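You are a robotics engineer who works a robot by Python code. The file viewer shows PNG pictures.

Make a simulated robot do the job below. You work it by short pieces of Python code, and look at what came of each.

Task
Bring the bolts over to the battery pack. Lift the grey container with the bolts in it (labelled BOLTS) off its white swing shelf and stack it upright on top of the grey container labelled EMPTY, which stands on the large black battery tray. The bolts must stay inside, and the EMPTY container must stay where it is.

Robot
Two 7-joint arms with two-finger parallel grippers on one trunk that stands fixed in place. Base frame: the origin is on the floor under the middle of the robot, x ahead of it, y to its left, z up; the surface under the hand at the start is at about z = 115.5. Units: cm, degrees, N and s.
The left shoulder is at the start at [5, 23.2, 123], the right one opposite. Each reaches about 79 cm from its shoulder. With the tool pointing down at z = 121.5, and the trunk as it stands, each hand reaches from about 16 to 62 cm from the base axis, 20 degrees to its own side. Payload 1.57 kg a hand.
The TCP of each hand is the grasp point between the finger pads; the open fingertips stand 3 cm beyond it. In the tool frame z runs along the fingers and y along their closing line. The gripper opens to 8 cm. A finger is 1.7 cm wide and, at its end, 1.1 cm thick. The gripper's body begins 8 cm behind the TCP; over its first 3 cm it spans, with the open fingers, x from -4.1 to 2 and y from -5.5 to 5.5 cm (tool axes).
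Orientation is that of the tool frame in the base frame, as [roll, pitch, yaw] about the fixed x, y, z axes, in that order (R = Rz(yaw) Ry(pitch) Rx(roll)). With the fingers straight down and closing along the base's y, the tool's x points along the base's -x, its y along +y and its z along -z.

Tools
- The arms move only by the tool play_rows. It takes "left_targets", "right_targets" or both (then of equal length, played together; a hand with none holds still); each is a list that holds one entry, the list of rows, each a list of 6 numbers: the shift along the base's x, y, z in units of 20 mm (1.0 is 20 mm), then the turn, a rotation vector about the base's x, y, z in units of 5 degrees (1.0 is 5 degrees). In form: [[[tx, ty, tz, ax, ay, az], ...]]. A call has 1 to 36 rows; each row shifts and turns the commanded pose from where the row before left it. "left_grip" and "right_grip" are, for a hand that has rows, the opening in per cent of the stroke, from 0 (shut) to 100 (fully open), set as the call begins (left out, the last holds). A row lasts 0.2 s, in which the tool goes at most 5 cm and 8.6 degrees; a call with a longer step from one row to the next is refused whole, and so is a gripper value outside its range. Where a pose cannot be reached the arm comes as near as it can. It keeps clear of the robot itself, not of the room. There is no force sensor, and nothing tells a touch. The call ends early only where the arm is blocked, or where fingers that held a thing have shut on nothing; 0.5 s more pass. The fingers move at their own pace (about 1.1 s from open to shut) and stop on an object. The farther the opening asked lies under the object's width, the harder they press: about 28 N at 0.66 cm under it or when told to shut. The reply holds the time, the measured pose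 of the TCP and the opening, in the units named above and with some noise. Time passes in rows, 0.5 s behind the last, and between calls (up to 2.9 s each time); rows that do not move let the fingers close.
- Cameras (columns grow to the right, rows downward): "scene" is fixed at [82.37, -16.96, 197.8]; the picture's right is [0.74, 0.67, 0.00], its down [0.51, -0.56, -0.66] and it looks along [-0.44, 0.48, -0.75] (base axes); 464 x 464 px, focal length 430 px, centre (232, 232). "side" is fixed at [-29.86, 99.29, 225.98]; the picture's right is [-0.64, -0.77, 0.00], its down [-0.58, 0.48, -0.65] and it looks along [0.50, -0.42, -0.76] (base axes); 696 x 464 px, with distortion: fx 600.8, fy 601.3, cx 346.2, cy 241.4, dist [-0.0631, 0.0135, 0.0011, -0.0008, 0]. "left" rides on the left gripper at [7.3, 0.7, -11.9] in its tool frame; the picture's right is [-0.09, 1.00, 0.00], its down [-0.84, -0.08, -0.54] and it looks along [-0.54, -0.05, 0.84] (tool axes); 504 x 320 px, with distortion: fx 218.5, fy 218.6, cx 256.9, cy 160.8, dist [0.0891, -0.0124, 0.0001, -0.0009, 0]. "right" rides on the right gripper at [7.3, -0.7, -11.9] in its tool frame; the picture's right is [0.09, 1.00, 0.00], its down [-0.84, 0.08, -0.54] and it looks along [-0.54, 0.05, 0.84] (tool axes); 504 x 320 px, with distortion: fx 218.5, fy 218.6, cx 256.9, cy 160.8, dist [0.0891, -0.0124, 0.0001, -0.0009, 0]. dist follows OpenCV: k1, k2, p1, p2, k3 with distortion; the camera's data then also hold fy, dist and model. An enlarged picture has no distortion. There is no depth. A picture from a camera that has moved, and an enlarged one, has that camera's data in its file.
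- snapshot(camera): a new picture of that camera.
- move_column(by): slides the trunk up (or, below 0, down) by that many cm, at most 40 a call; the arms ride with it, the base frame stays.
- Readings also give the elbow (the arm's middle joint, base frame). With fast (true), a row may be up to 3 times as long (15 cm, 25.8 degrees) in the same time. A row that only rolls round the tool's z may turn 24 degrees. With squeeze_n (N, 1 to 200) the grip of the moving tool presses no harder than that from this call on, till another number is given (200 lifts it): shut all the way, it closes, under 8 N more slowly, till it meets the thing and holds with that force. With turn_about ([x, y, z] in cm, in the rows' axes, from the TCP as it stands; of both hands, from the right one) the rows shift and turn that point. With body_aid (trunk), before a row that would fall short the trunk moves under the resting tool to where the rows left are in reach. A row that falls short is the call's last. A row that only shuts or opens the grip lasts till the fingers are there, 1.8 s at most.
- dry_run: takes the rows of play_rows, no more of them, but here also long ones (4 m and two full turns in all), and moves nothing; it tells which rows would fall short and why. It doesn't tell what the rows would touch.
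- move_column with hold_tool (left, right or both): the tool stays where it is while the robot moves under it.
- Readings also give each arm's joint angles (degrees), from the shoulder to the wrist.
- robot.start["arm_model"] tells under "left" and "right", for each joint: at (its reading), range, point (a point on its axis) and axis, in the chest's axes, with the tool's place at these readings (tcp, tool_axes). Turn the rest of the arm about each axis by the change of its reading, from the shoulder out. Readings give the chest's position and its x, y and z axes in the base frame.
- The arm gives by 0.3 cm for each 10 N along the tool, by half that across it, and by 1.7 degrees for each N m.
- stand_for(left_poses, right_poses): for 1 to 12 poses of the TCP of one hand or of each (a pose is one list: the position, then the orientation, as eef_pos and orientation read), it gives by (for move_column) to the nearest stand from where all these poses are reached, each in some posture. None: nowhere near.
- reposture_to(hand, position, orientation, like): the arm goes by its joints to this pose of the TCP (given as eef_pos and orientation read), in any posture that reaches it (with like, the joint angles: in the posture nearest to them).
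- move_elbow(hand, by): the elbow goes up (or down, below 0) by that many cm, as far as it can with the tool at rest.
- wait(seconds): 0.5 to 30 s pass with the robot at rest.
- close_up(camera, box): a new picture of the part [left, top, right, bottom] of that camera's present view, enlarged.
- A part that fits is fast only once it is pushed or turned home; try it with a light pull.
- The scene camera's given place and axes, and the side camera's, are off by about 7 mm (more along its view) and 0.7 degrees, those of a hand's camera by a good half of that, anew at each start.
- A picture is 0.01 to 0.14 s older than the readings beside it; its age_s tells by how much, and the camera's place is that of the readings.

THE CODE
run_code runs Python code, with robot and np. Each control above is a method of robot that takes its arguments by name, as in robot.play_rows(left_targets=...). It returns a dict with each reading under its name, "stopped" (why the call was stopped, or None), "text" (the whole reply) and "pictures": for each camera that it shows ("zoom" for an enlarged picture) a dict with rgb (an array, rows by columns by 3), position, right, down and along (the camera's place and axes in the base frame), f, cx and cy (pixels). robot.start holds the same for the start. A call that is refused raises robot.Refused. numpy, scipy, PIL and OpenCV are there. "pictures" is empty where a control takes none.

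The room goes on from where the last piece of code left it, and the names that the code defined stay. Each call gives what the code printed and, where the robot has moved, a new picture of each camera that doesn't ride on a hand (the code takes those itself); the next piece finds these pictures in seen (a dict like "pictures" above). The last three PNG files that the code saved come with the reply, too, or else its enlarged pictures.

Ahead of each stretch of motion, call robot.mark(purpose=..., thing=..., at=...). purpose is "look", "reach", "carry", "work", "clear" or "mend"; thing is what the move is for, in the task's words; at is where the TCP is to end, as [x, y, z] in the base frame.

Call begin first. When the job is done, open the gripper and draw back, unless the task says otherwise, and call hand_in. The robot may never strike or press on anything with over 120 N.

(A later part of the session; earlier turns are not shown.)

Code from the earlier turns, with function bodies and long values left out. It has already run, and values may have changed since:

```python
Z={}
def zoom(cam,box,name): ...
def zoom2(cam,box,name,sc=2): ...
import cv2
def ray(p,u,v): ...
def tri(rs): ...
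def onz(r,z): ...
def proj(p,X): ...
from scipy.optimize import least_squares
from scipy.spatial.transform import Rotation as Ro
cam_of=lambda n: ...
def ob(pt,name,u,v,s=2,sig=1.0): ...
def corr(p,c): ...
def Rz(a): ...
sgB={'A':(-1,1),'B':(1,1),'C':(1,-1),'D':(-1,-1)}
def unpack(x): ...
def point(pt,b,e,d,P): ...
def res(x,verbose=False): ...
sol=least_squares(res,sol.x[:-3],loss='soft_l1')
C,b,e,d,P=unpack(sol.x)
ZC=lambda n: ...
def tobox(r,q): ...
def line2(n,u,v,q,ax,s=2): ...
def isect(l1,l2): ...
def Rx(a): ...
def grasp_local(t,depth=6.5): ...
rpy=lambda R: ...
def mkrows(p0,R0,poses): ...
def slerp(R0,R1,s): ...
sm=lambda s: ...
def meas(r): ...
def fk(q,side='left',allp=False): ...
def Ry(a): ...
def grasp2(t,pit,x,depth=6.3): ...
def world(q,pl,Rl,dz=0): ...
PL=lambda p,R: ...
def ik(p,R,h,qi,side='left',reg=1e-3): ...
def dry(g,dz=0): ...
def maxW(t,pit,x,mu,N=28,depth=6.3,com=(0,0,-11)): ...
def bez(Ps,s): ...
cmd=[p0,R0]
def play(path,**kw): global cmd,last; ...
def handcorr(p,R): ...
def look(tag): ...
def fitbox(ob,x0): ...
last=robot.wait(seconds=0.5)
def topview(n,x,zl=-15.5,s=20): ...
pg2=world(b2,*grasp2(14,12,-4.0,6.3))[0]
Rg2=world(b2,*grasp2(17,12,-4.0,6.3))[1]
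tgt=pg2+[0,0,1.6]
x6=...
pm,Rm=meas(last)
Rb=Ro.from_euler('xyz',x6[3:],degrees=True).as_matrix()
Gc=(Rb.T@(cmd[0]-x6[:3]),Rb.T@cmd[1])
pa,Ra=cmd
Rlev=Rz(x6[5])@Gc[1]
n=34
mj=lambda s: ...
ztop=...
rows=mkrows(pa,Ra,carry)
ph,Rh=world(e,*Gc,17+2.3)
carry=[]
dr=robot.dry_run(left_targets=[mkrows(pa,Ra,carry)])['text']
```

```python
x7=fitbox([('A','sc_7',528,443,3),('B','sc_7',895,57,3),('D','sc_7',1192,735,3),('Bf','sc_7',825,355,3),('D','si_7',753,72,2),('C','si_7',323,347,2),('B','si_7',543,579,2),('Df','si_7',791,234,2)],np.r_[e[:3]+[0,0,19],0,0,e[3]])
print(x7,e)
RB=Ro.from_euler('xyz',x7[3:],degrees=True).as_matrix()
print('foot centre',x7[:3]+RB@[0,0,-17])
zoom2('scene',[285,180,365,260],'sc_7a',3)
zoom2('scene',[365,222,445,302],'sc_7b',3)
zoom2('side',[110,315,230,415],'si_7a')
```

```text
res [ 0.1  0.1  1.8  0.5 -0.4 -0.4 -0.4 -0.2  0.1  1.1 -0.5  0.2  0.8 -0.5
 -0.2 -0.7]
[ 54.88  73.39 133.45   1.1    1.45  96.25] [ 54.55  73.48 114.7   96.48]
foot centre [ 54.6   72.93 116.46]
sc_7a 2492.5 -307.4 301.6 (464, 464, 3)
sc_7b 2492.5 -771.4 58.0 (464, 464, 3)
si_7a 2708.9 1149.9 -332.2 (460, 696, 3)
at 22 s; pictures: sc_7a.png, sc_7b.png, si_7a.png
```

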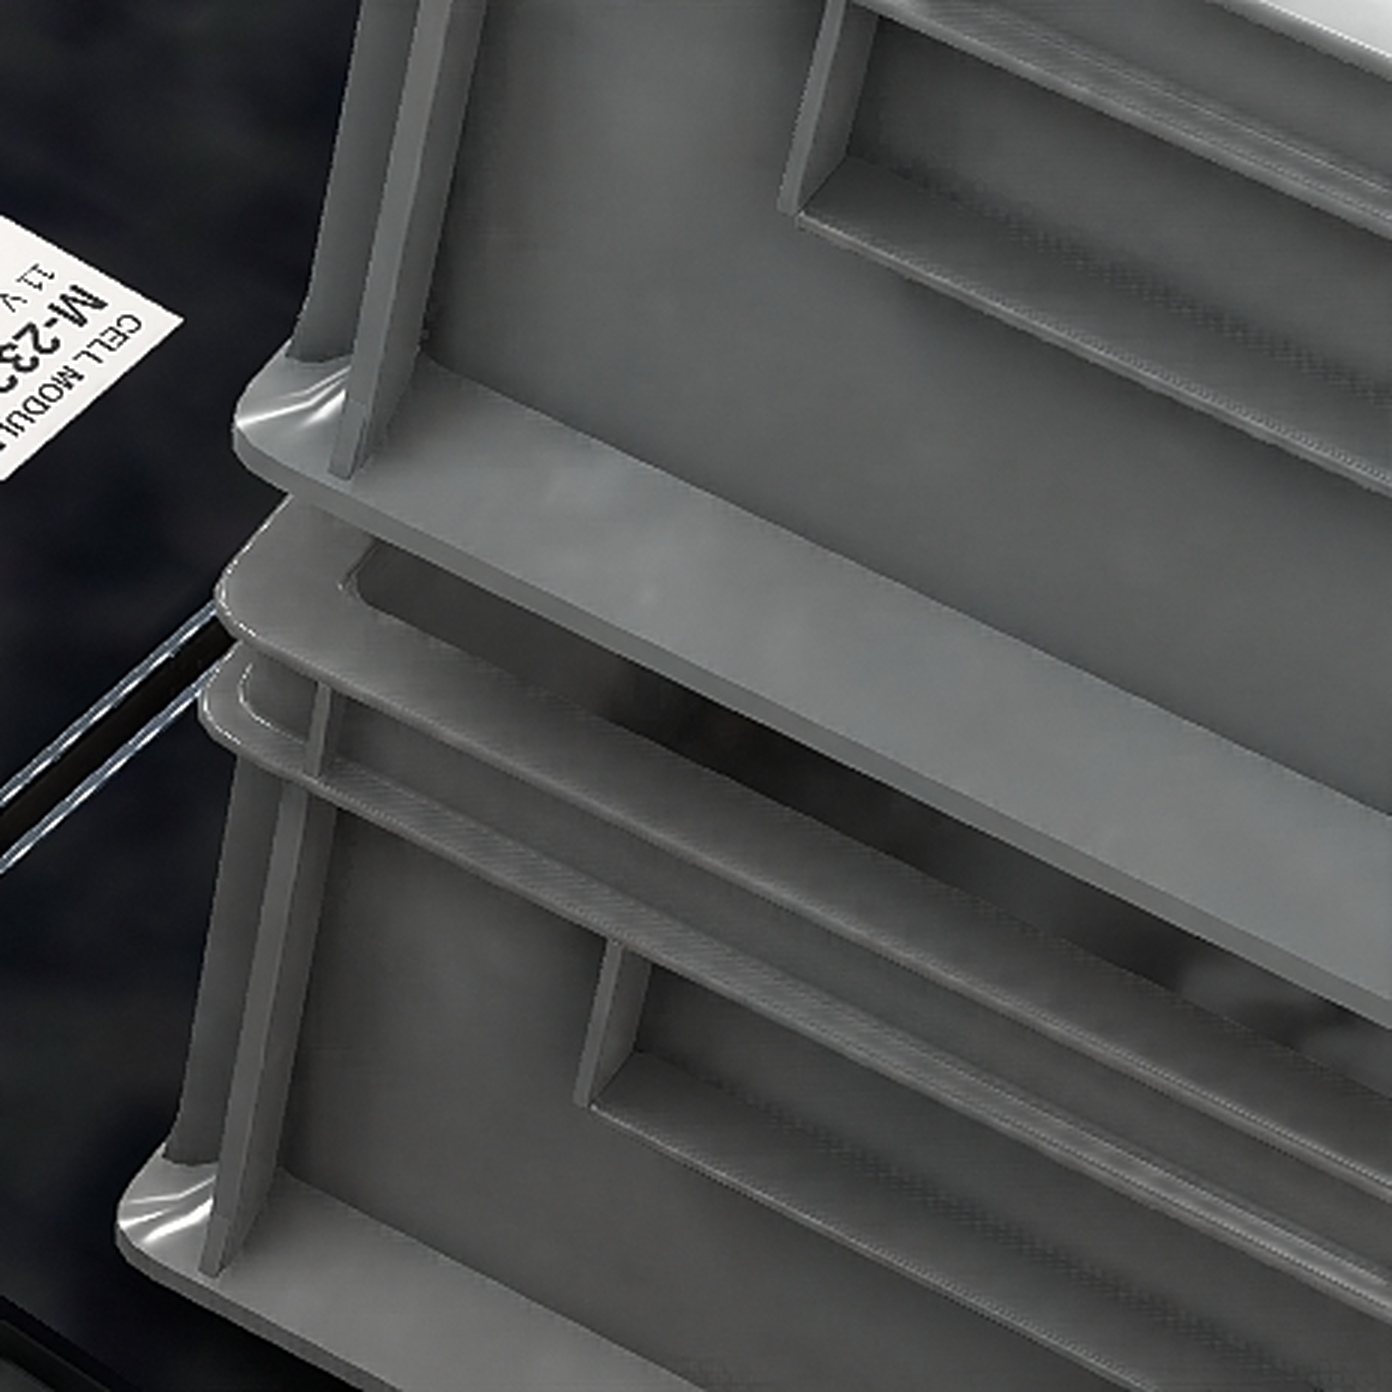

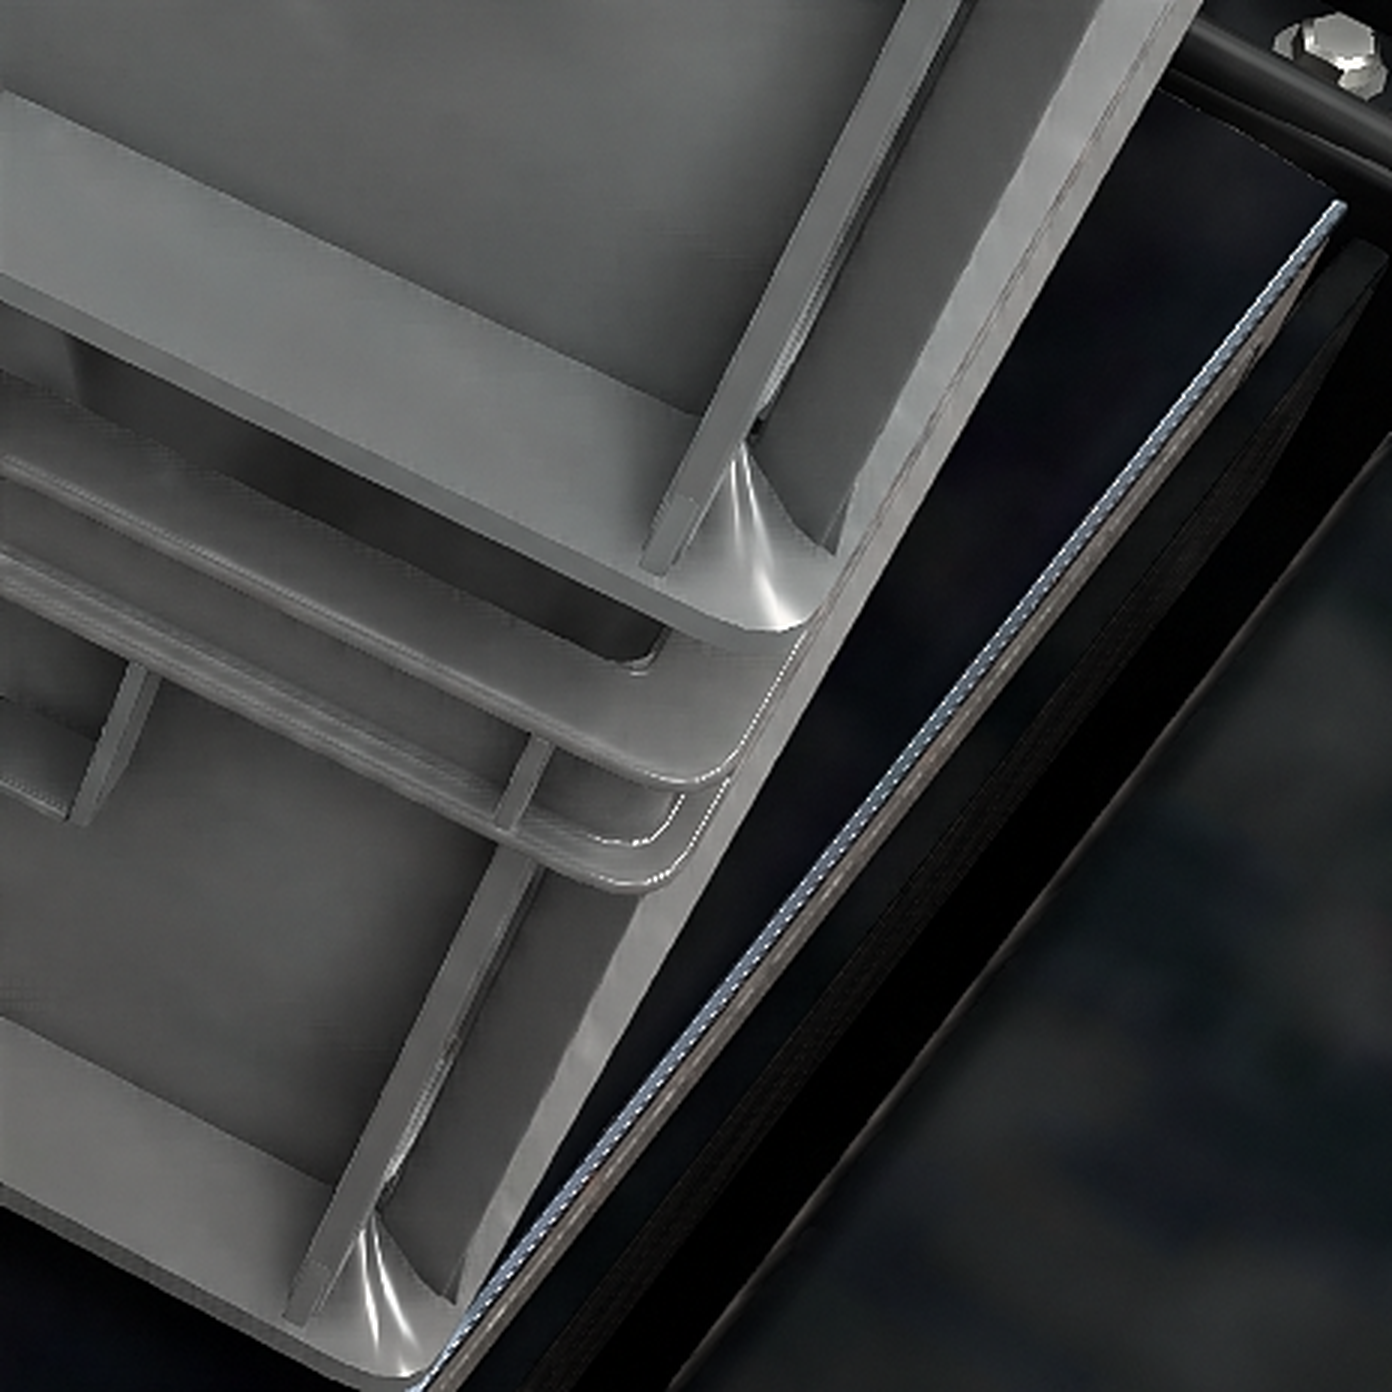

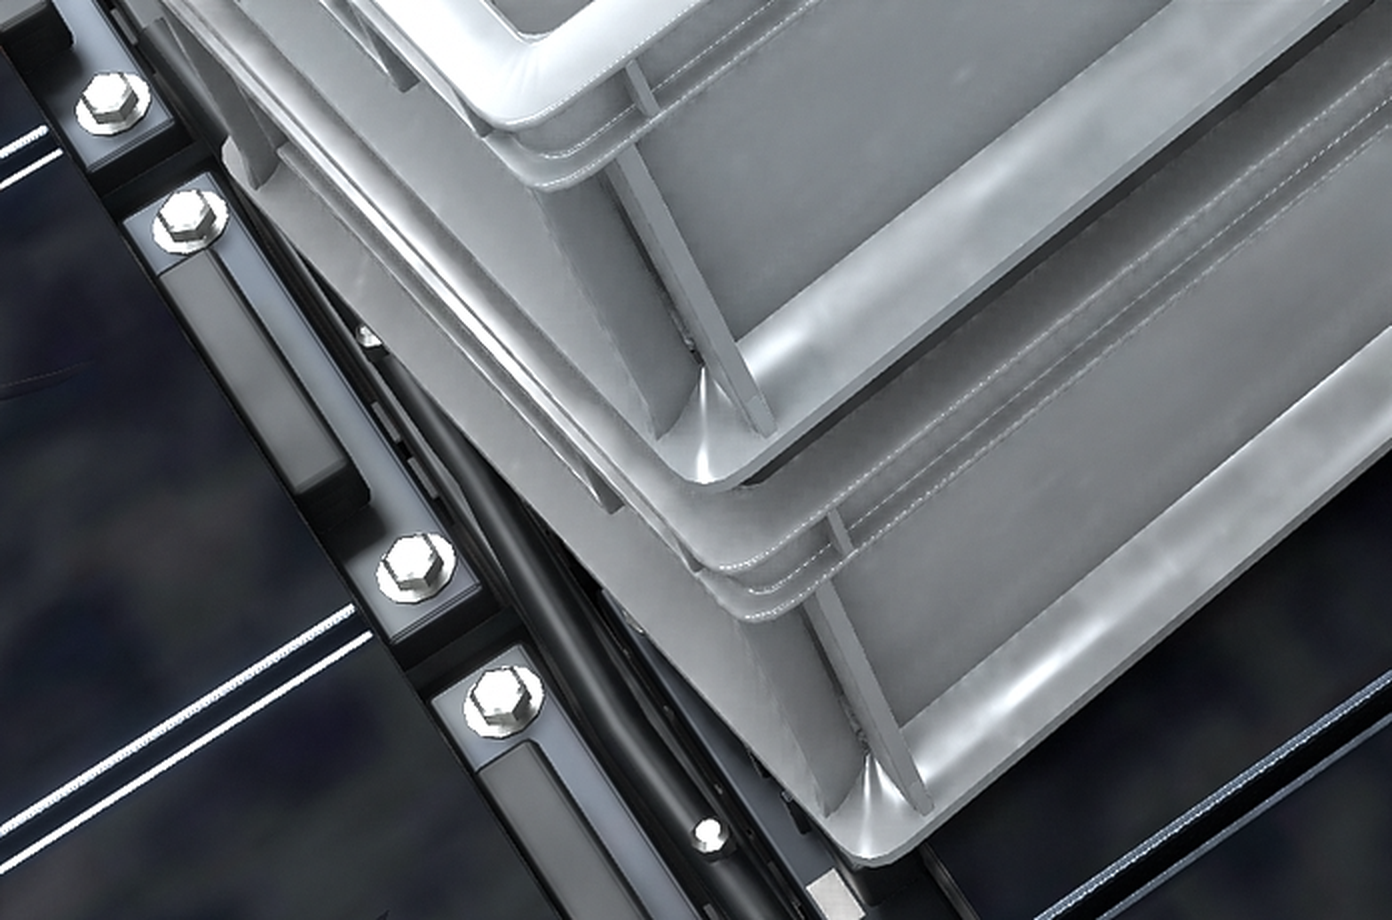

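```python
ob2=[ # box, feature, corner, picture, u, v, scale, sigma
('U','rs','A','sc_7a',341,474,3,1.2),('E','rs','A','sc_7a',209,1272,3,1.2),('U','rs','D','sc_7b',653,571,3,1.2),('E','rs','D','sc_7b',294,1322,3,1.2),
('U','rs','B','si_7a',655,435,2,2),('E','rs','B','si_7a',825,810,2,2),('B','rs','C','sc_bC',554,728,2,2),('B','rs','A','si_bA',598,750,2,3),
('U','rl','B','si_7a',771,433,2,1.2),('E','rl','B','si_7a',927,810,2,1.2),('U','rl','D','sc_7b',838,548,3,2),('E','rl','D','sc_7b',458,1298,3,2),('B','rl','C','sc_bC',384,731,2,2),('B','rl','A','si_bA',463,737,2,2),('B','rl','B','si_bB',398,789,2,2),
('U','h','A','sc_7a',797,220,3,1.5),('E','h','A','sc_7a',590,1106,3,1.5),
('E','i','A','sc_7a',337,590,3,2),('E','i','D','sc_7b',642,680,3,2),('U','i','B','si_7a',528,48,2,2),
('U','i','A','sc_7',528,443,3,1),('U','i','B','sc_7',895,57,3,1),('U','i','D','sc_7',1192,735,3,1),('U','f','B','sc_7',825,355,3,1),('U','i','D','si_7',753,72,2,1),('U','i','C','si_7',323,347,2,1),('U','i','B','si_7',543,579,2,1),('U','f','D','si_7',791,234,2,1)]
N0=len(sol.x)
def res2(x,obl,verbose=False):
    r=list(res(x[:N0]));C_,b_,e_,d_,P_=unpack(x[:N0]);u=x[N0:N0+6];F={'rs':x[N0+6:N0+9],'rl':x[N0+9:N0+12],'h':x[N0+12:N0+15],'i':np.array([d_[0],d_[1],0]),'f':np.array([d_[0]-d_[2],d_[1]-d_[2],-d_[3]])}
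    T={'U':(u[:3],Ro.from_euler('xyz',u[3:],degrees=True).as_matrix()),'E':(e_[:3],Rz(e_[3])),'B':(b_[:3],Rz(b_[3]))}
    for bx,f,c,n,uu,vv,s,sg in obl:
        X=T[bx][0]+T[bx][1]@(F[f]*[*sgB[c],1])
        w=(proj(corr(Z[n],C_[cam_of(n)]),X)[0]-[uu/s,vv/s])/sg;r+=list(w)
        if verbose and abs(w).max()>1.2: print(bx,f,c,n,w)
    r.append((F['h'][0]-19.9)/.3)
    return np.array(r)
s2=least_squares(res2,np.r_[sol.x,x7,19.9,12.6,-15.5,17.6,14.9,-15.5,19.9,7,-6],args=(ob2,),loss='soft_l1');res2(s2.x,ob2,True)
C2,b_,e2,d2,_=unpack(s2.x[:N0]);u7=s2.x[N0:N0+6]
print(b_,e2,d2,u7,s2.x[N0+6:])
RB=Ro.from_euler('xyz',u7[3:],degrees=True).as_matrix()
print('foot centre rel',u7[:3]+RB@[0,0,-17]-e2[:3],u7[5]-e2[3])
pm,Rm=meas(last);print(RB.T@(pm-u7[:3]),rpy(RB.T@Rm))
```

```text
U i A sc_7 [-0.04  1.24]
U i B sc_7 [1.54 0.32]
U i D si_7 [-0.01  1.27]
[ 39.22  12.72 132.32  -1.95] [ 54.61  73.53 114.73  96.4 ] [18.39 13.4   0.94 16.28 -0.    0.8   2.96] [ 54.88  73.44 133.47   0.63   1.14  96.32] [ 19.76  12.96 -14.99  17.96  14.82 -14.94  19.74   7.24  -6.69]
foot centre rel [ 0.11 -0.45  1.75] -0.08320306614324124
[-2.66 13.05 -6.39] [-165.99   11.71 -176.88]
at 22 s; pictures: none, as the robot has not moved
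```

```python
def goal_from(u,zrim):
    RB=Ro.from_euler('xyz',u[3:],degrees=True).as_matrix();D=Rz(e2[3])@RB.T
    return np.array([e2[0],e2[1],zrim])+D@(cmd[0]-u[:3]),D@cmd[1]
pt,Rt=goal_from(u7,e2[2]+17.4);print(pt,cmd[0])
pa,Ra=cmd;n=4
robot.mark(purpose='carry',thing='grey container labelled BOLTS',at=[float(v) for v in pt-[0,0,1.6]])
play([(pa+(pt-pa)*sm(i/n),slerp(Ra,Rt,sm(i/(n-1)))) for i in range(1,n+1)])
zoom2('side',[50,130,350,430],'si_8')
zoom2('scene',[240,80,464,320],'sc_8',3)
zoom2('scene',[285,180,365,260],'sc_8a',3)
zoom2('scene',[365,222,445,302],'sc_8b',3)
zoom2('side',[110,315,230,415],'si_8a')
def track(n0,n1,u,v,s,h=9,w=40):
    g0=cv2.cvtColor(Z[n0]['rgb'],cv2.COLOR_RGB2GRAY).astype(np.float32);g1=cv2.cvtColor(Z[n1]['rgb'],cv2.COLOR_RGB2GRAY).astype(np.float32)
    c=(u/s-.5,v/s-.5)
    T=cv2.getRectSubPix(g0,(2*h+1,2*h+1),c);W=cv2.getRectSubPix(g1,(2*(h+w)+1,2*(h+w)+1),c)
    M=cv2.matchTemplate(W,T,cv2.TM_CCOEFF_NORMED);_,mx,_,(i,j)=cv2.minMaxLoc(M)
    q=lambda a,b,c:(a-c)/(2*(a-2*b+c))
    di=q(*M[j,i-1:i+2]) if 0<i<2*w else 0;dj=q(*M[j-1:j+2,i]) if 0<j<2*w else 0
    return u+(i+di-w)*s,v+(j+dj-w)*s,mx
def refit(tag,ug):
    x=s2.x;F={'rs':x[N0+6:N0+9],'rl':x[N0+9:N0+12],'h':x[N0+12:N0+15],'i':np.array([d2[0],d2[1],0]),'f':np.array([d2[0]-d2[2],d2[1]-d2[2],-d2[3]])}
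    pr=lambda u,f,c,n:proj(corr(Z[n],C2[cam_of(n)]),u[:3]+Ro.from_euler('xyz',u[3:],degrees=True).as_matrix()@(F[f]*[*sgB[c],1]))[0]
    L=[]
    for bx,f,c,n,uu,vv,s,sg in ob2:
        if bx=='B':continue
        a,bb,mx=track(n,n.replace('7',tag),uu,vv,s,w=55 if n[-1] in 'ab' else 22)
        print(bx,f,c,n,round((a-uu)/s,1),round((bb-vv)/s,1),round(mx,2))
        if bx=='U' and mx>.8: L.append((f,c,n,pr(u7,f,c,n)+[(a-uu)/s,(bb-vv)/s]))
    s_=least_squares(lambda u:np.ravel([pr(u,f,c,n)-t for f,c,n,t in L]),ug,loss='cauchy');print(s_.fun.round(1))
    u=s_.x;print(u,'foot rel',u[:3]+Ro.from_euler('xyz',u[3:],degrees=True).as_matrix()@[0,0,-17]-e2[:3],u[5]-e2[3]);return u
u8=refit('8',np.r_[e2[:3]+[0,0,17.4],0,0,e2[3]])
```

```text
[ 41.98  69.58 126.25] [ 42.19  69.39 127.79]
t: 23.5
left_eef_pos: [41.9, 69.38, 125.75]
left_orientation: [-165.3, 12.2, -80.3]
left_grip_width: 2.24
left_joint angles: [-27.0, 128.3, -1.8, 43.6, -47.7, 75.5, -117.2]
left_elbow: [14.67, 46.49, 142.46]
right_eef_pos: [28.48, 3.52, 147.17]
right_orientation: [180.0, 0.0, 179.9]
right_grip_width: 7.97
right_joint angles: [158.9, -5.8, -107.7, 49.9, -20.5, 116.3, -117.9]
right_elbow: [16.32, -18.31, 154.02]
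left joints allow a turn about the tool's z of: [50.0, -310.0]
trunk travel left (down, up): [-43.9, 0.4]
chest position: [0.27, 0.22, 126.96]
chest axes: [[1.0, 0.0, -0.0013], [0.0, 1.0, -0.0017], [0.0013, 0.0017, 1.0]]
stopped None err [-0.08 -0.2  -0.5 ] [-0.47  0.24 -0.29]
si_8 904.7 568.2 170.6 (460, 696, 3)
sc_8 830.8 15.5 293.9 (464, 464, 3)
sc_8a 2492.5 -307.4 301.6 (464, 464, 3)
sc_8b 2492.5 -771.4 58.0 (464, 464, 3)
si_8a 2708.9 1149.9 -332.2 (460, 696, 3)
U rs A sc_7a -2.4 27.2 0.92
E rs A sc_7a -0.0 0.0 1.0
U rs D sc_7b -8.9 16.9 0.95
E rs D sc_7b -0.0 0.0 1.0
U rs B si_7a -1.6 16.0 0.81
E rs B si_7a -0.0 0.0 1.0
U rl B si_7a -1.1 17.1 0.95
E rl B si_7a 0.1 0.0 1.0
U rl D sc_7b -9.2 15.8 0.96
E rl D sc_7b -0.0 -0.0 1.0
U h A sc_7a -11.9 30.9 0.92
E h A sc_7a 0.0 -0.0 1.0
E i A sc_7a 20.8 -50.2 0.77
E i D sc_7b 10.3 16.7 0.68
U i B si_7a 12.4 17.1 0.95
U i A sc_7 -5.7 12.9 0.91
U i B sc_7 -4.0 5.3 0.94
U i D sc_7 -8.1 8.8 0.94
U f B sc_7 -0.9 4.2 0.9
U i D si_7 3.0 8.4 0.96
U i C si_7 2.9 3.0 0.98
U i B si_7 4.3 5.7 0.95
U f D si_7 -0.2 7.7 0.85
[-0.2  0.2 -0.1  0.2  0.1  0.1 -0.2  0.   0.  -0.   0.3 -0.2  0.2 -0.
  0.4 -0.3 -0.2  0.2 -0.2 -0.1  0.5 -0.6  0.5 -0.1 -0.   0.  -0.1 -0.
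 -0.3 -0.1]
[ 54.52  73.33 132.24  -0.56  -0.56  96.31] foot rel [ 0.05 -0.01  0.52] -0.0894998413269974
at 24 s; pictures: scene, side, sc_8a.png, sc_8b.png, si_8a.png
```

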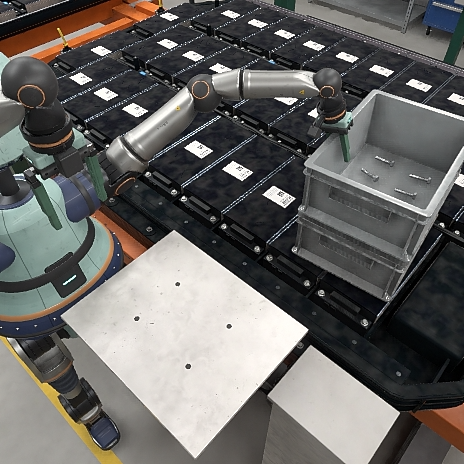

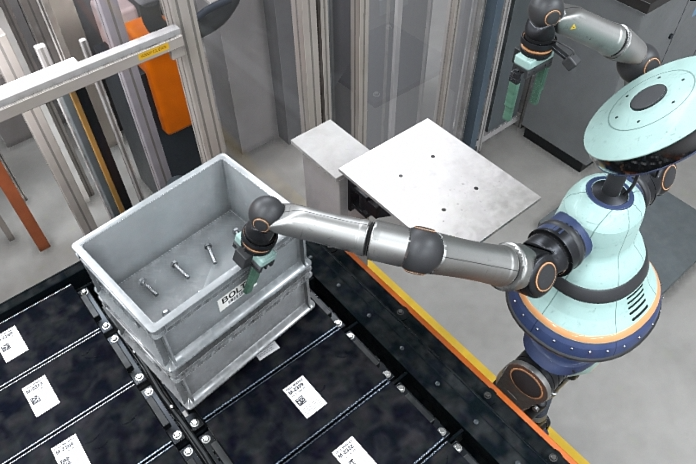

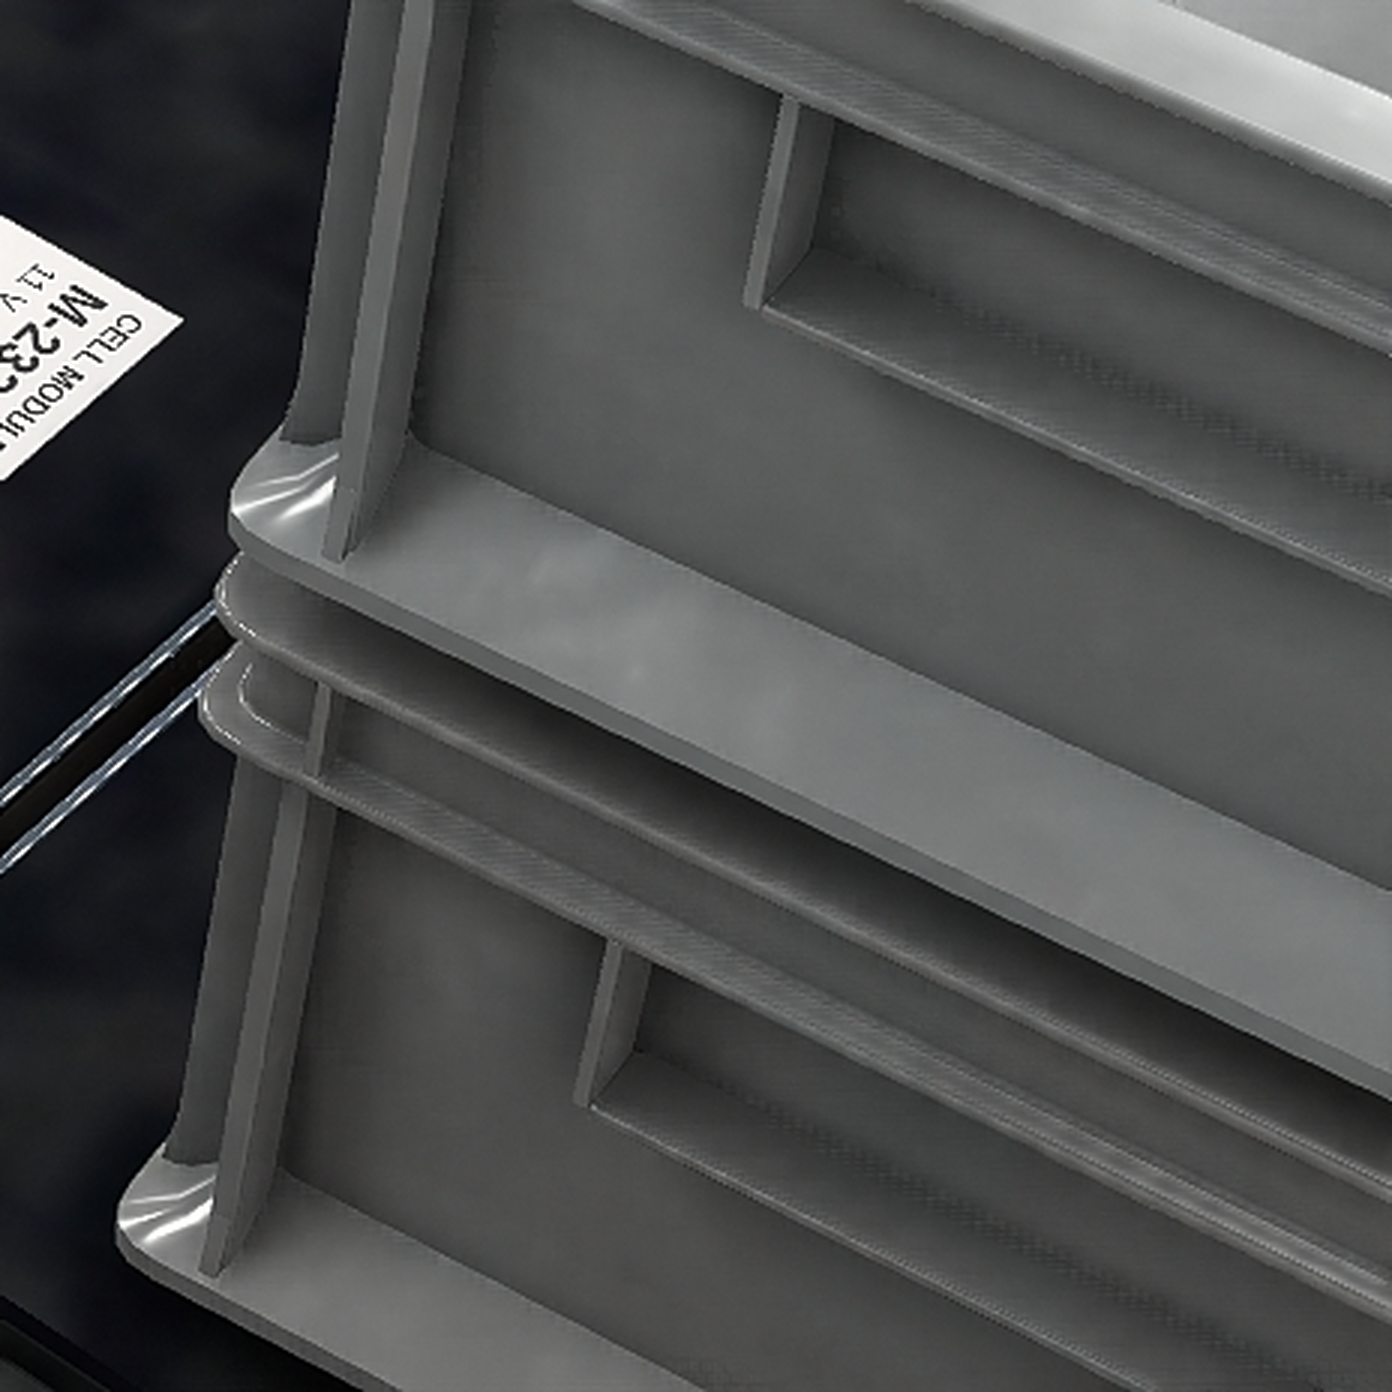

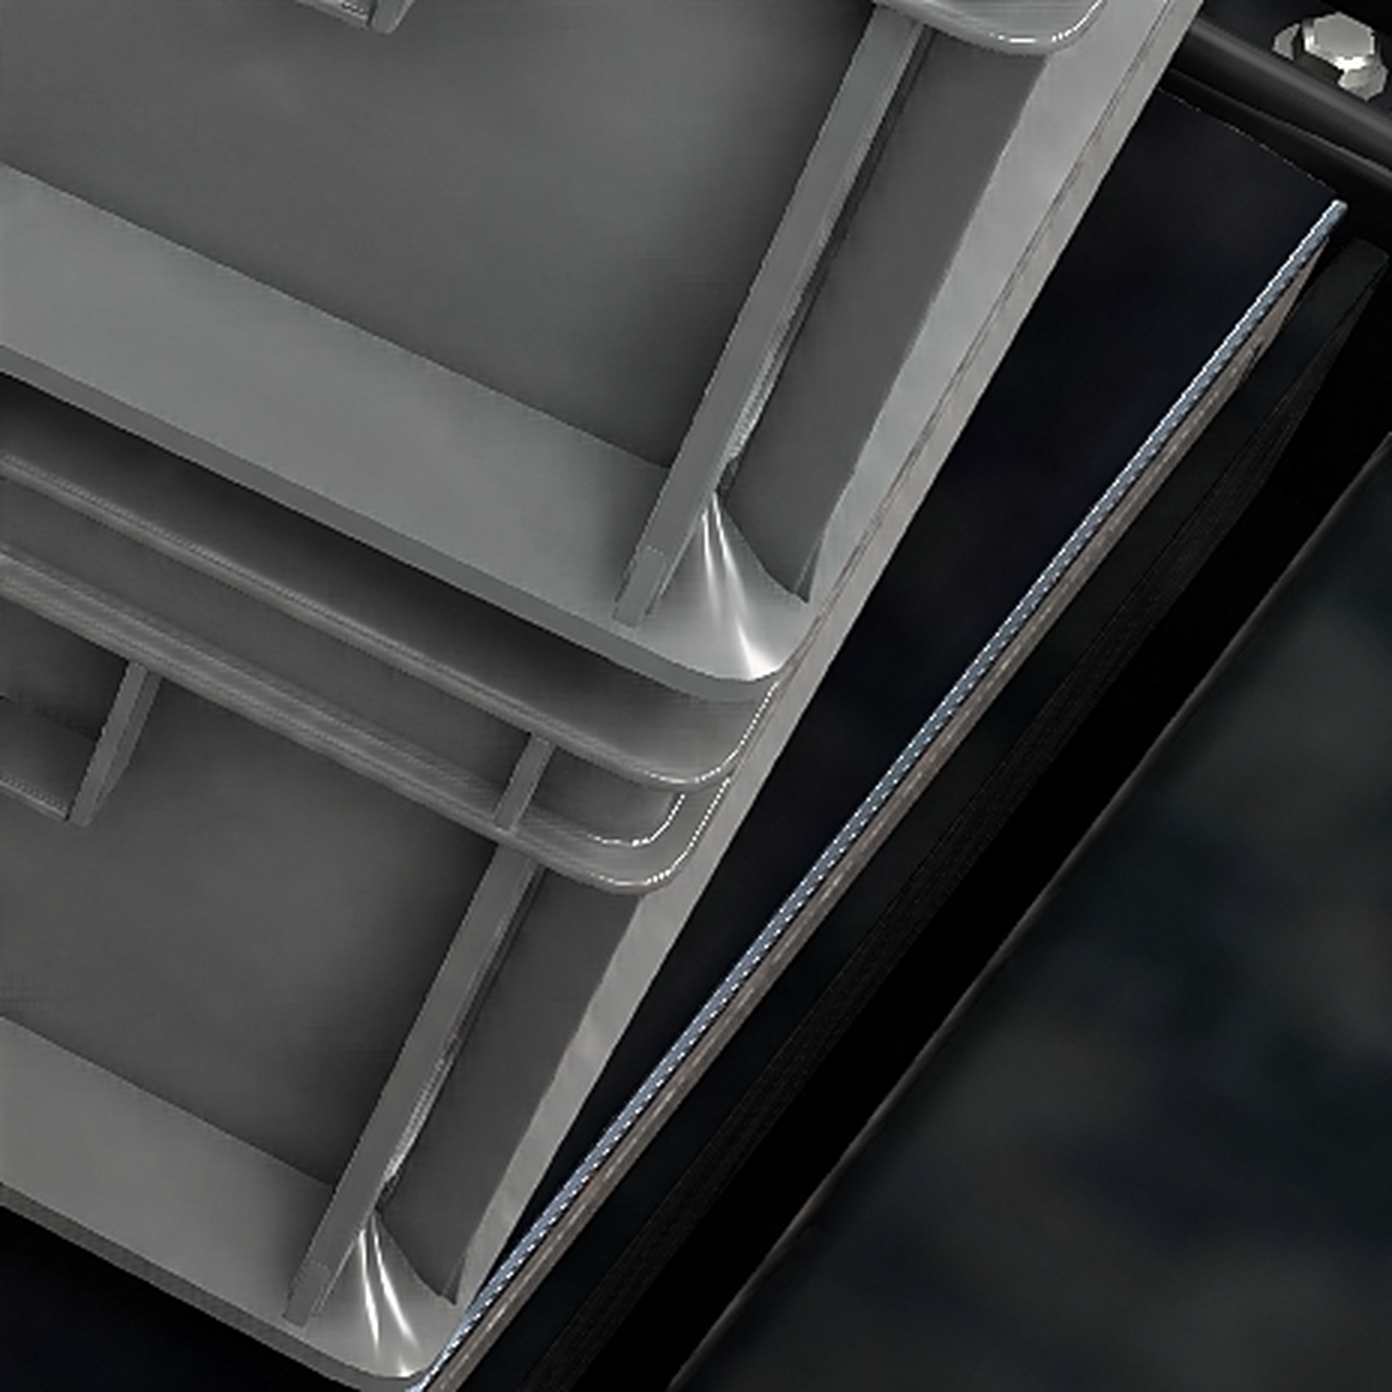

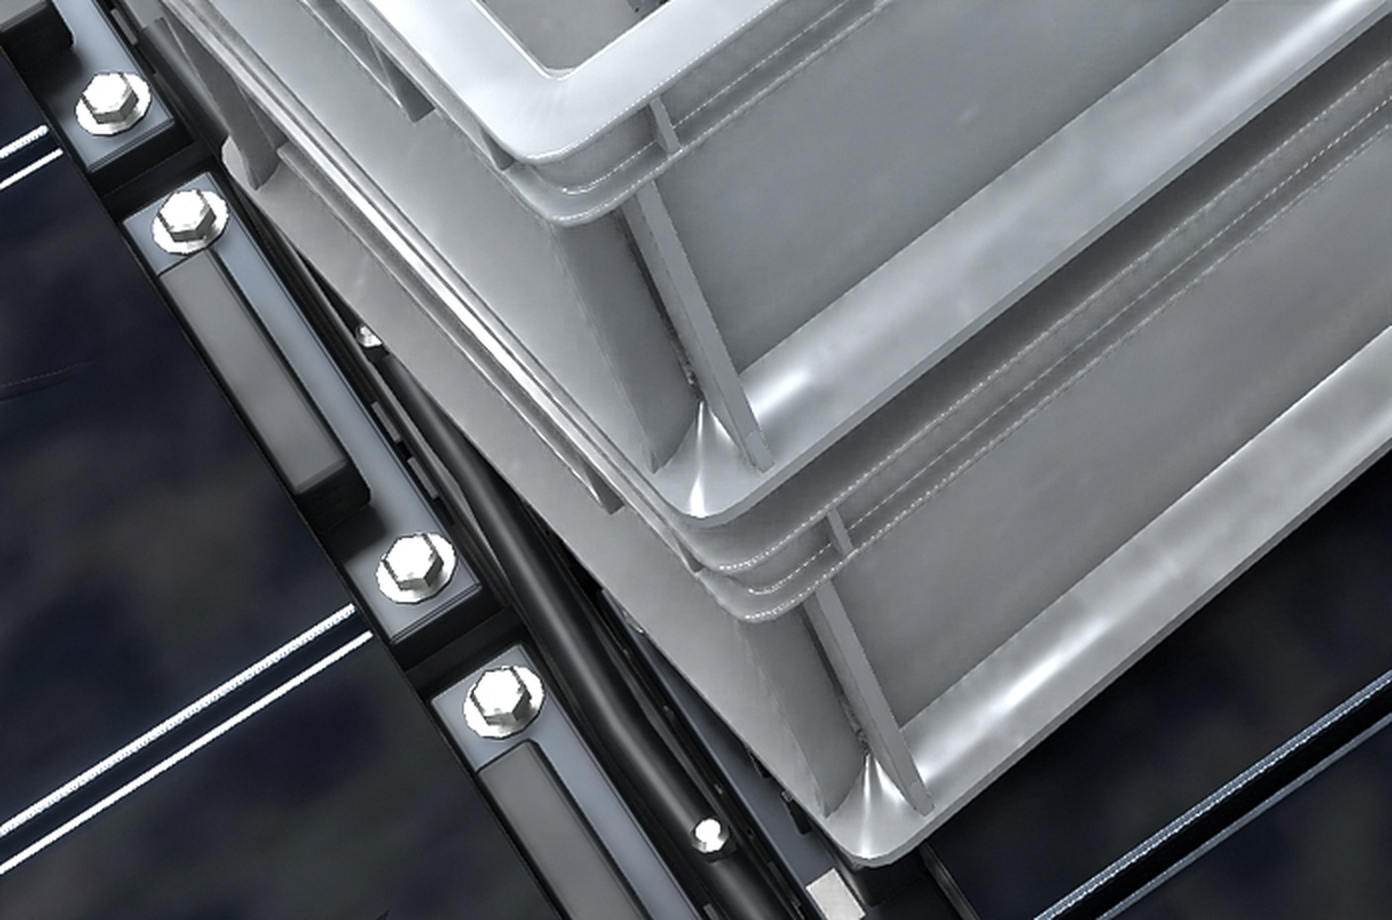

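```python
pt,Rt=goal_from(u8,e2[2]+15.5);print(pt,cmd[0])
pa,Ra=cmd;n=6
robot.mark(purpose='carry',thing='grey container labelled BOLTS',at=[float(v) for v in pt])
play([(np.r_[(pa+(pt-pa)*sm(i/3))[:2],(pa+(pt-pa)*sm(i/n))[2]],slerp(Ra,Rt,sm(i/3))) for i in range(1,n+1)])
def shots(tag):
    zoom2('side',[50,130,350,430],'si_'+tag)
    zoom2('scene',[240,80,464,320],'sc_'+tag,3)
    zoom2('scene',[285,180,365,260],'sc_'+tag+'a',3)
    zoom2('scene',[365,222,445,302],'sc_'+tag+'b',3)
    zoom2('side',[110,315,230,415],'si_'+tag+'a')
shots('9')
u9=refit('9',np.r_[e2[:3]+[0,0,15.6],0,0,e2[3]])
```

```text
[ 42.03  69.69 124.39] [ 41.98  69.58 126.25]
t: 25.0
left_eef_pos: [42.02, 69.4, 124.12]
left_orientation: [-165.5, 11.7, -80.1]
left_grip_width: 2.24
left_joint angles: [-27.1, 127.0, -2.2, 45.5, -48.1, 73.6, -116.4]
left_elbow: [14.75, 47.01, 141.99]
right_eef_pos: [28.43, 3.47, 147.18]
right_orientation: [180.0, 0.0, 179.9]
right_grip_width: 7.97
right_joint angles: [158.9, -5.8, -107.7, 49.9, -20.5, 116.2, -117.9]
right_elbow: [16.32, -18.31, 154.02]
left joints allow a turn about the tool's z of: [60.0, -310.0]
trunk travel left (down, up): [-43.9, 0.4]
chest position: [0.23, 0.18, 126.96]
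chest axes: [[1.0, 0.0, -0.0009], [0.0, 1.0, -0.0013], [0.0009, 0.0013, 1.0]]
stopped None err [-0.01 -0.29 -0.27] [-0.38 -0.16 -0.13]
si_9 904.7 568.2 170.6 (460, 696, 3)
sc_9 830.8 15.5 293.9 (464, 464, 3)
sc_9a 2492.5 -307.4 301.6 (464, 464, 3)
sc_9b 2492.5 -771.4 58.0 (464, 464, 3)
si_9a 2708.9 1149.9 -332.2 (460, 696, 3)
U rs A sc_7a -7.5 50.5 0.91
E rs A sc_7a -0.1 0.0 0.99
U rs D sc_7b -21.1 40.8 0.9
E rs D sc_7b -0.0 0.0 1.0
U rs B si_7a 9.6 36.9 0.86
E rs B si_7a -0.0 0.0 1.0
U rl B si_7a 17.8 -4.2 0.66
E rl B si_7a 0.1 0.1 1.0
U rl D sc_7b -22.7 39.9 0.94
E rl D sc_7b -0.0 -0.0 1.0
U h A sc_7a -19.7 55.0 0.73
E h A sc_7a -0.0 0.0 0.99
E i A sc_7a -4.7 7.6 0.74
E i D sc_7b -14.8 40.5 0.67
U i B si_7a 21.6 43.4 0.95
U i A sc_7 -6.6 22.0 0.93
U i B sc_7 -7.0 16.7 0.94
U i D sc_7 -12.7 18.2 0.94
U f B sc_7 -3.2 13.0 0.94
U i D si_7 4.3 16.5 0.96
U i C si_7 7.1 12.6 0.97
U i B si_7 7.3 14.4 0.94
U f D si_7 1.6 14.4 0.86
[-0.1  0.1 -0.3 -0.  -0.1 -0.1  0.2 -0.1  0.  -0.   0.2 -0.2 -0.1 -0.1
  0.1  0.1 -0.3  0.1  0.3  0.  -0.1  0.2 -0.1  0.1 -0.3 -0.1]
[ 54.51  73.46 130.5   -0.35  -0.04  96.34] foot rel [ 0.   -0.05 -1.23] -0.06368341199922156
at 25 s; pictures: scene, side, sc_9a.png, sc_9b.png, si_9a.png
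```

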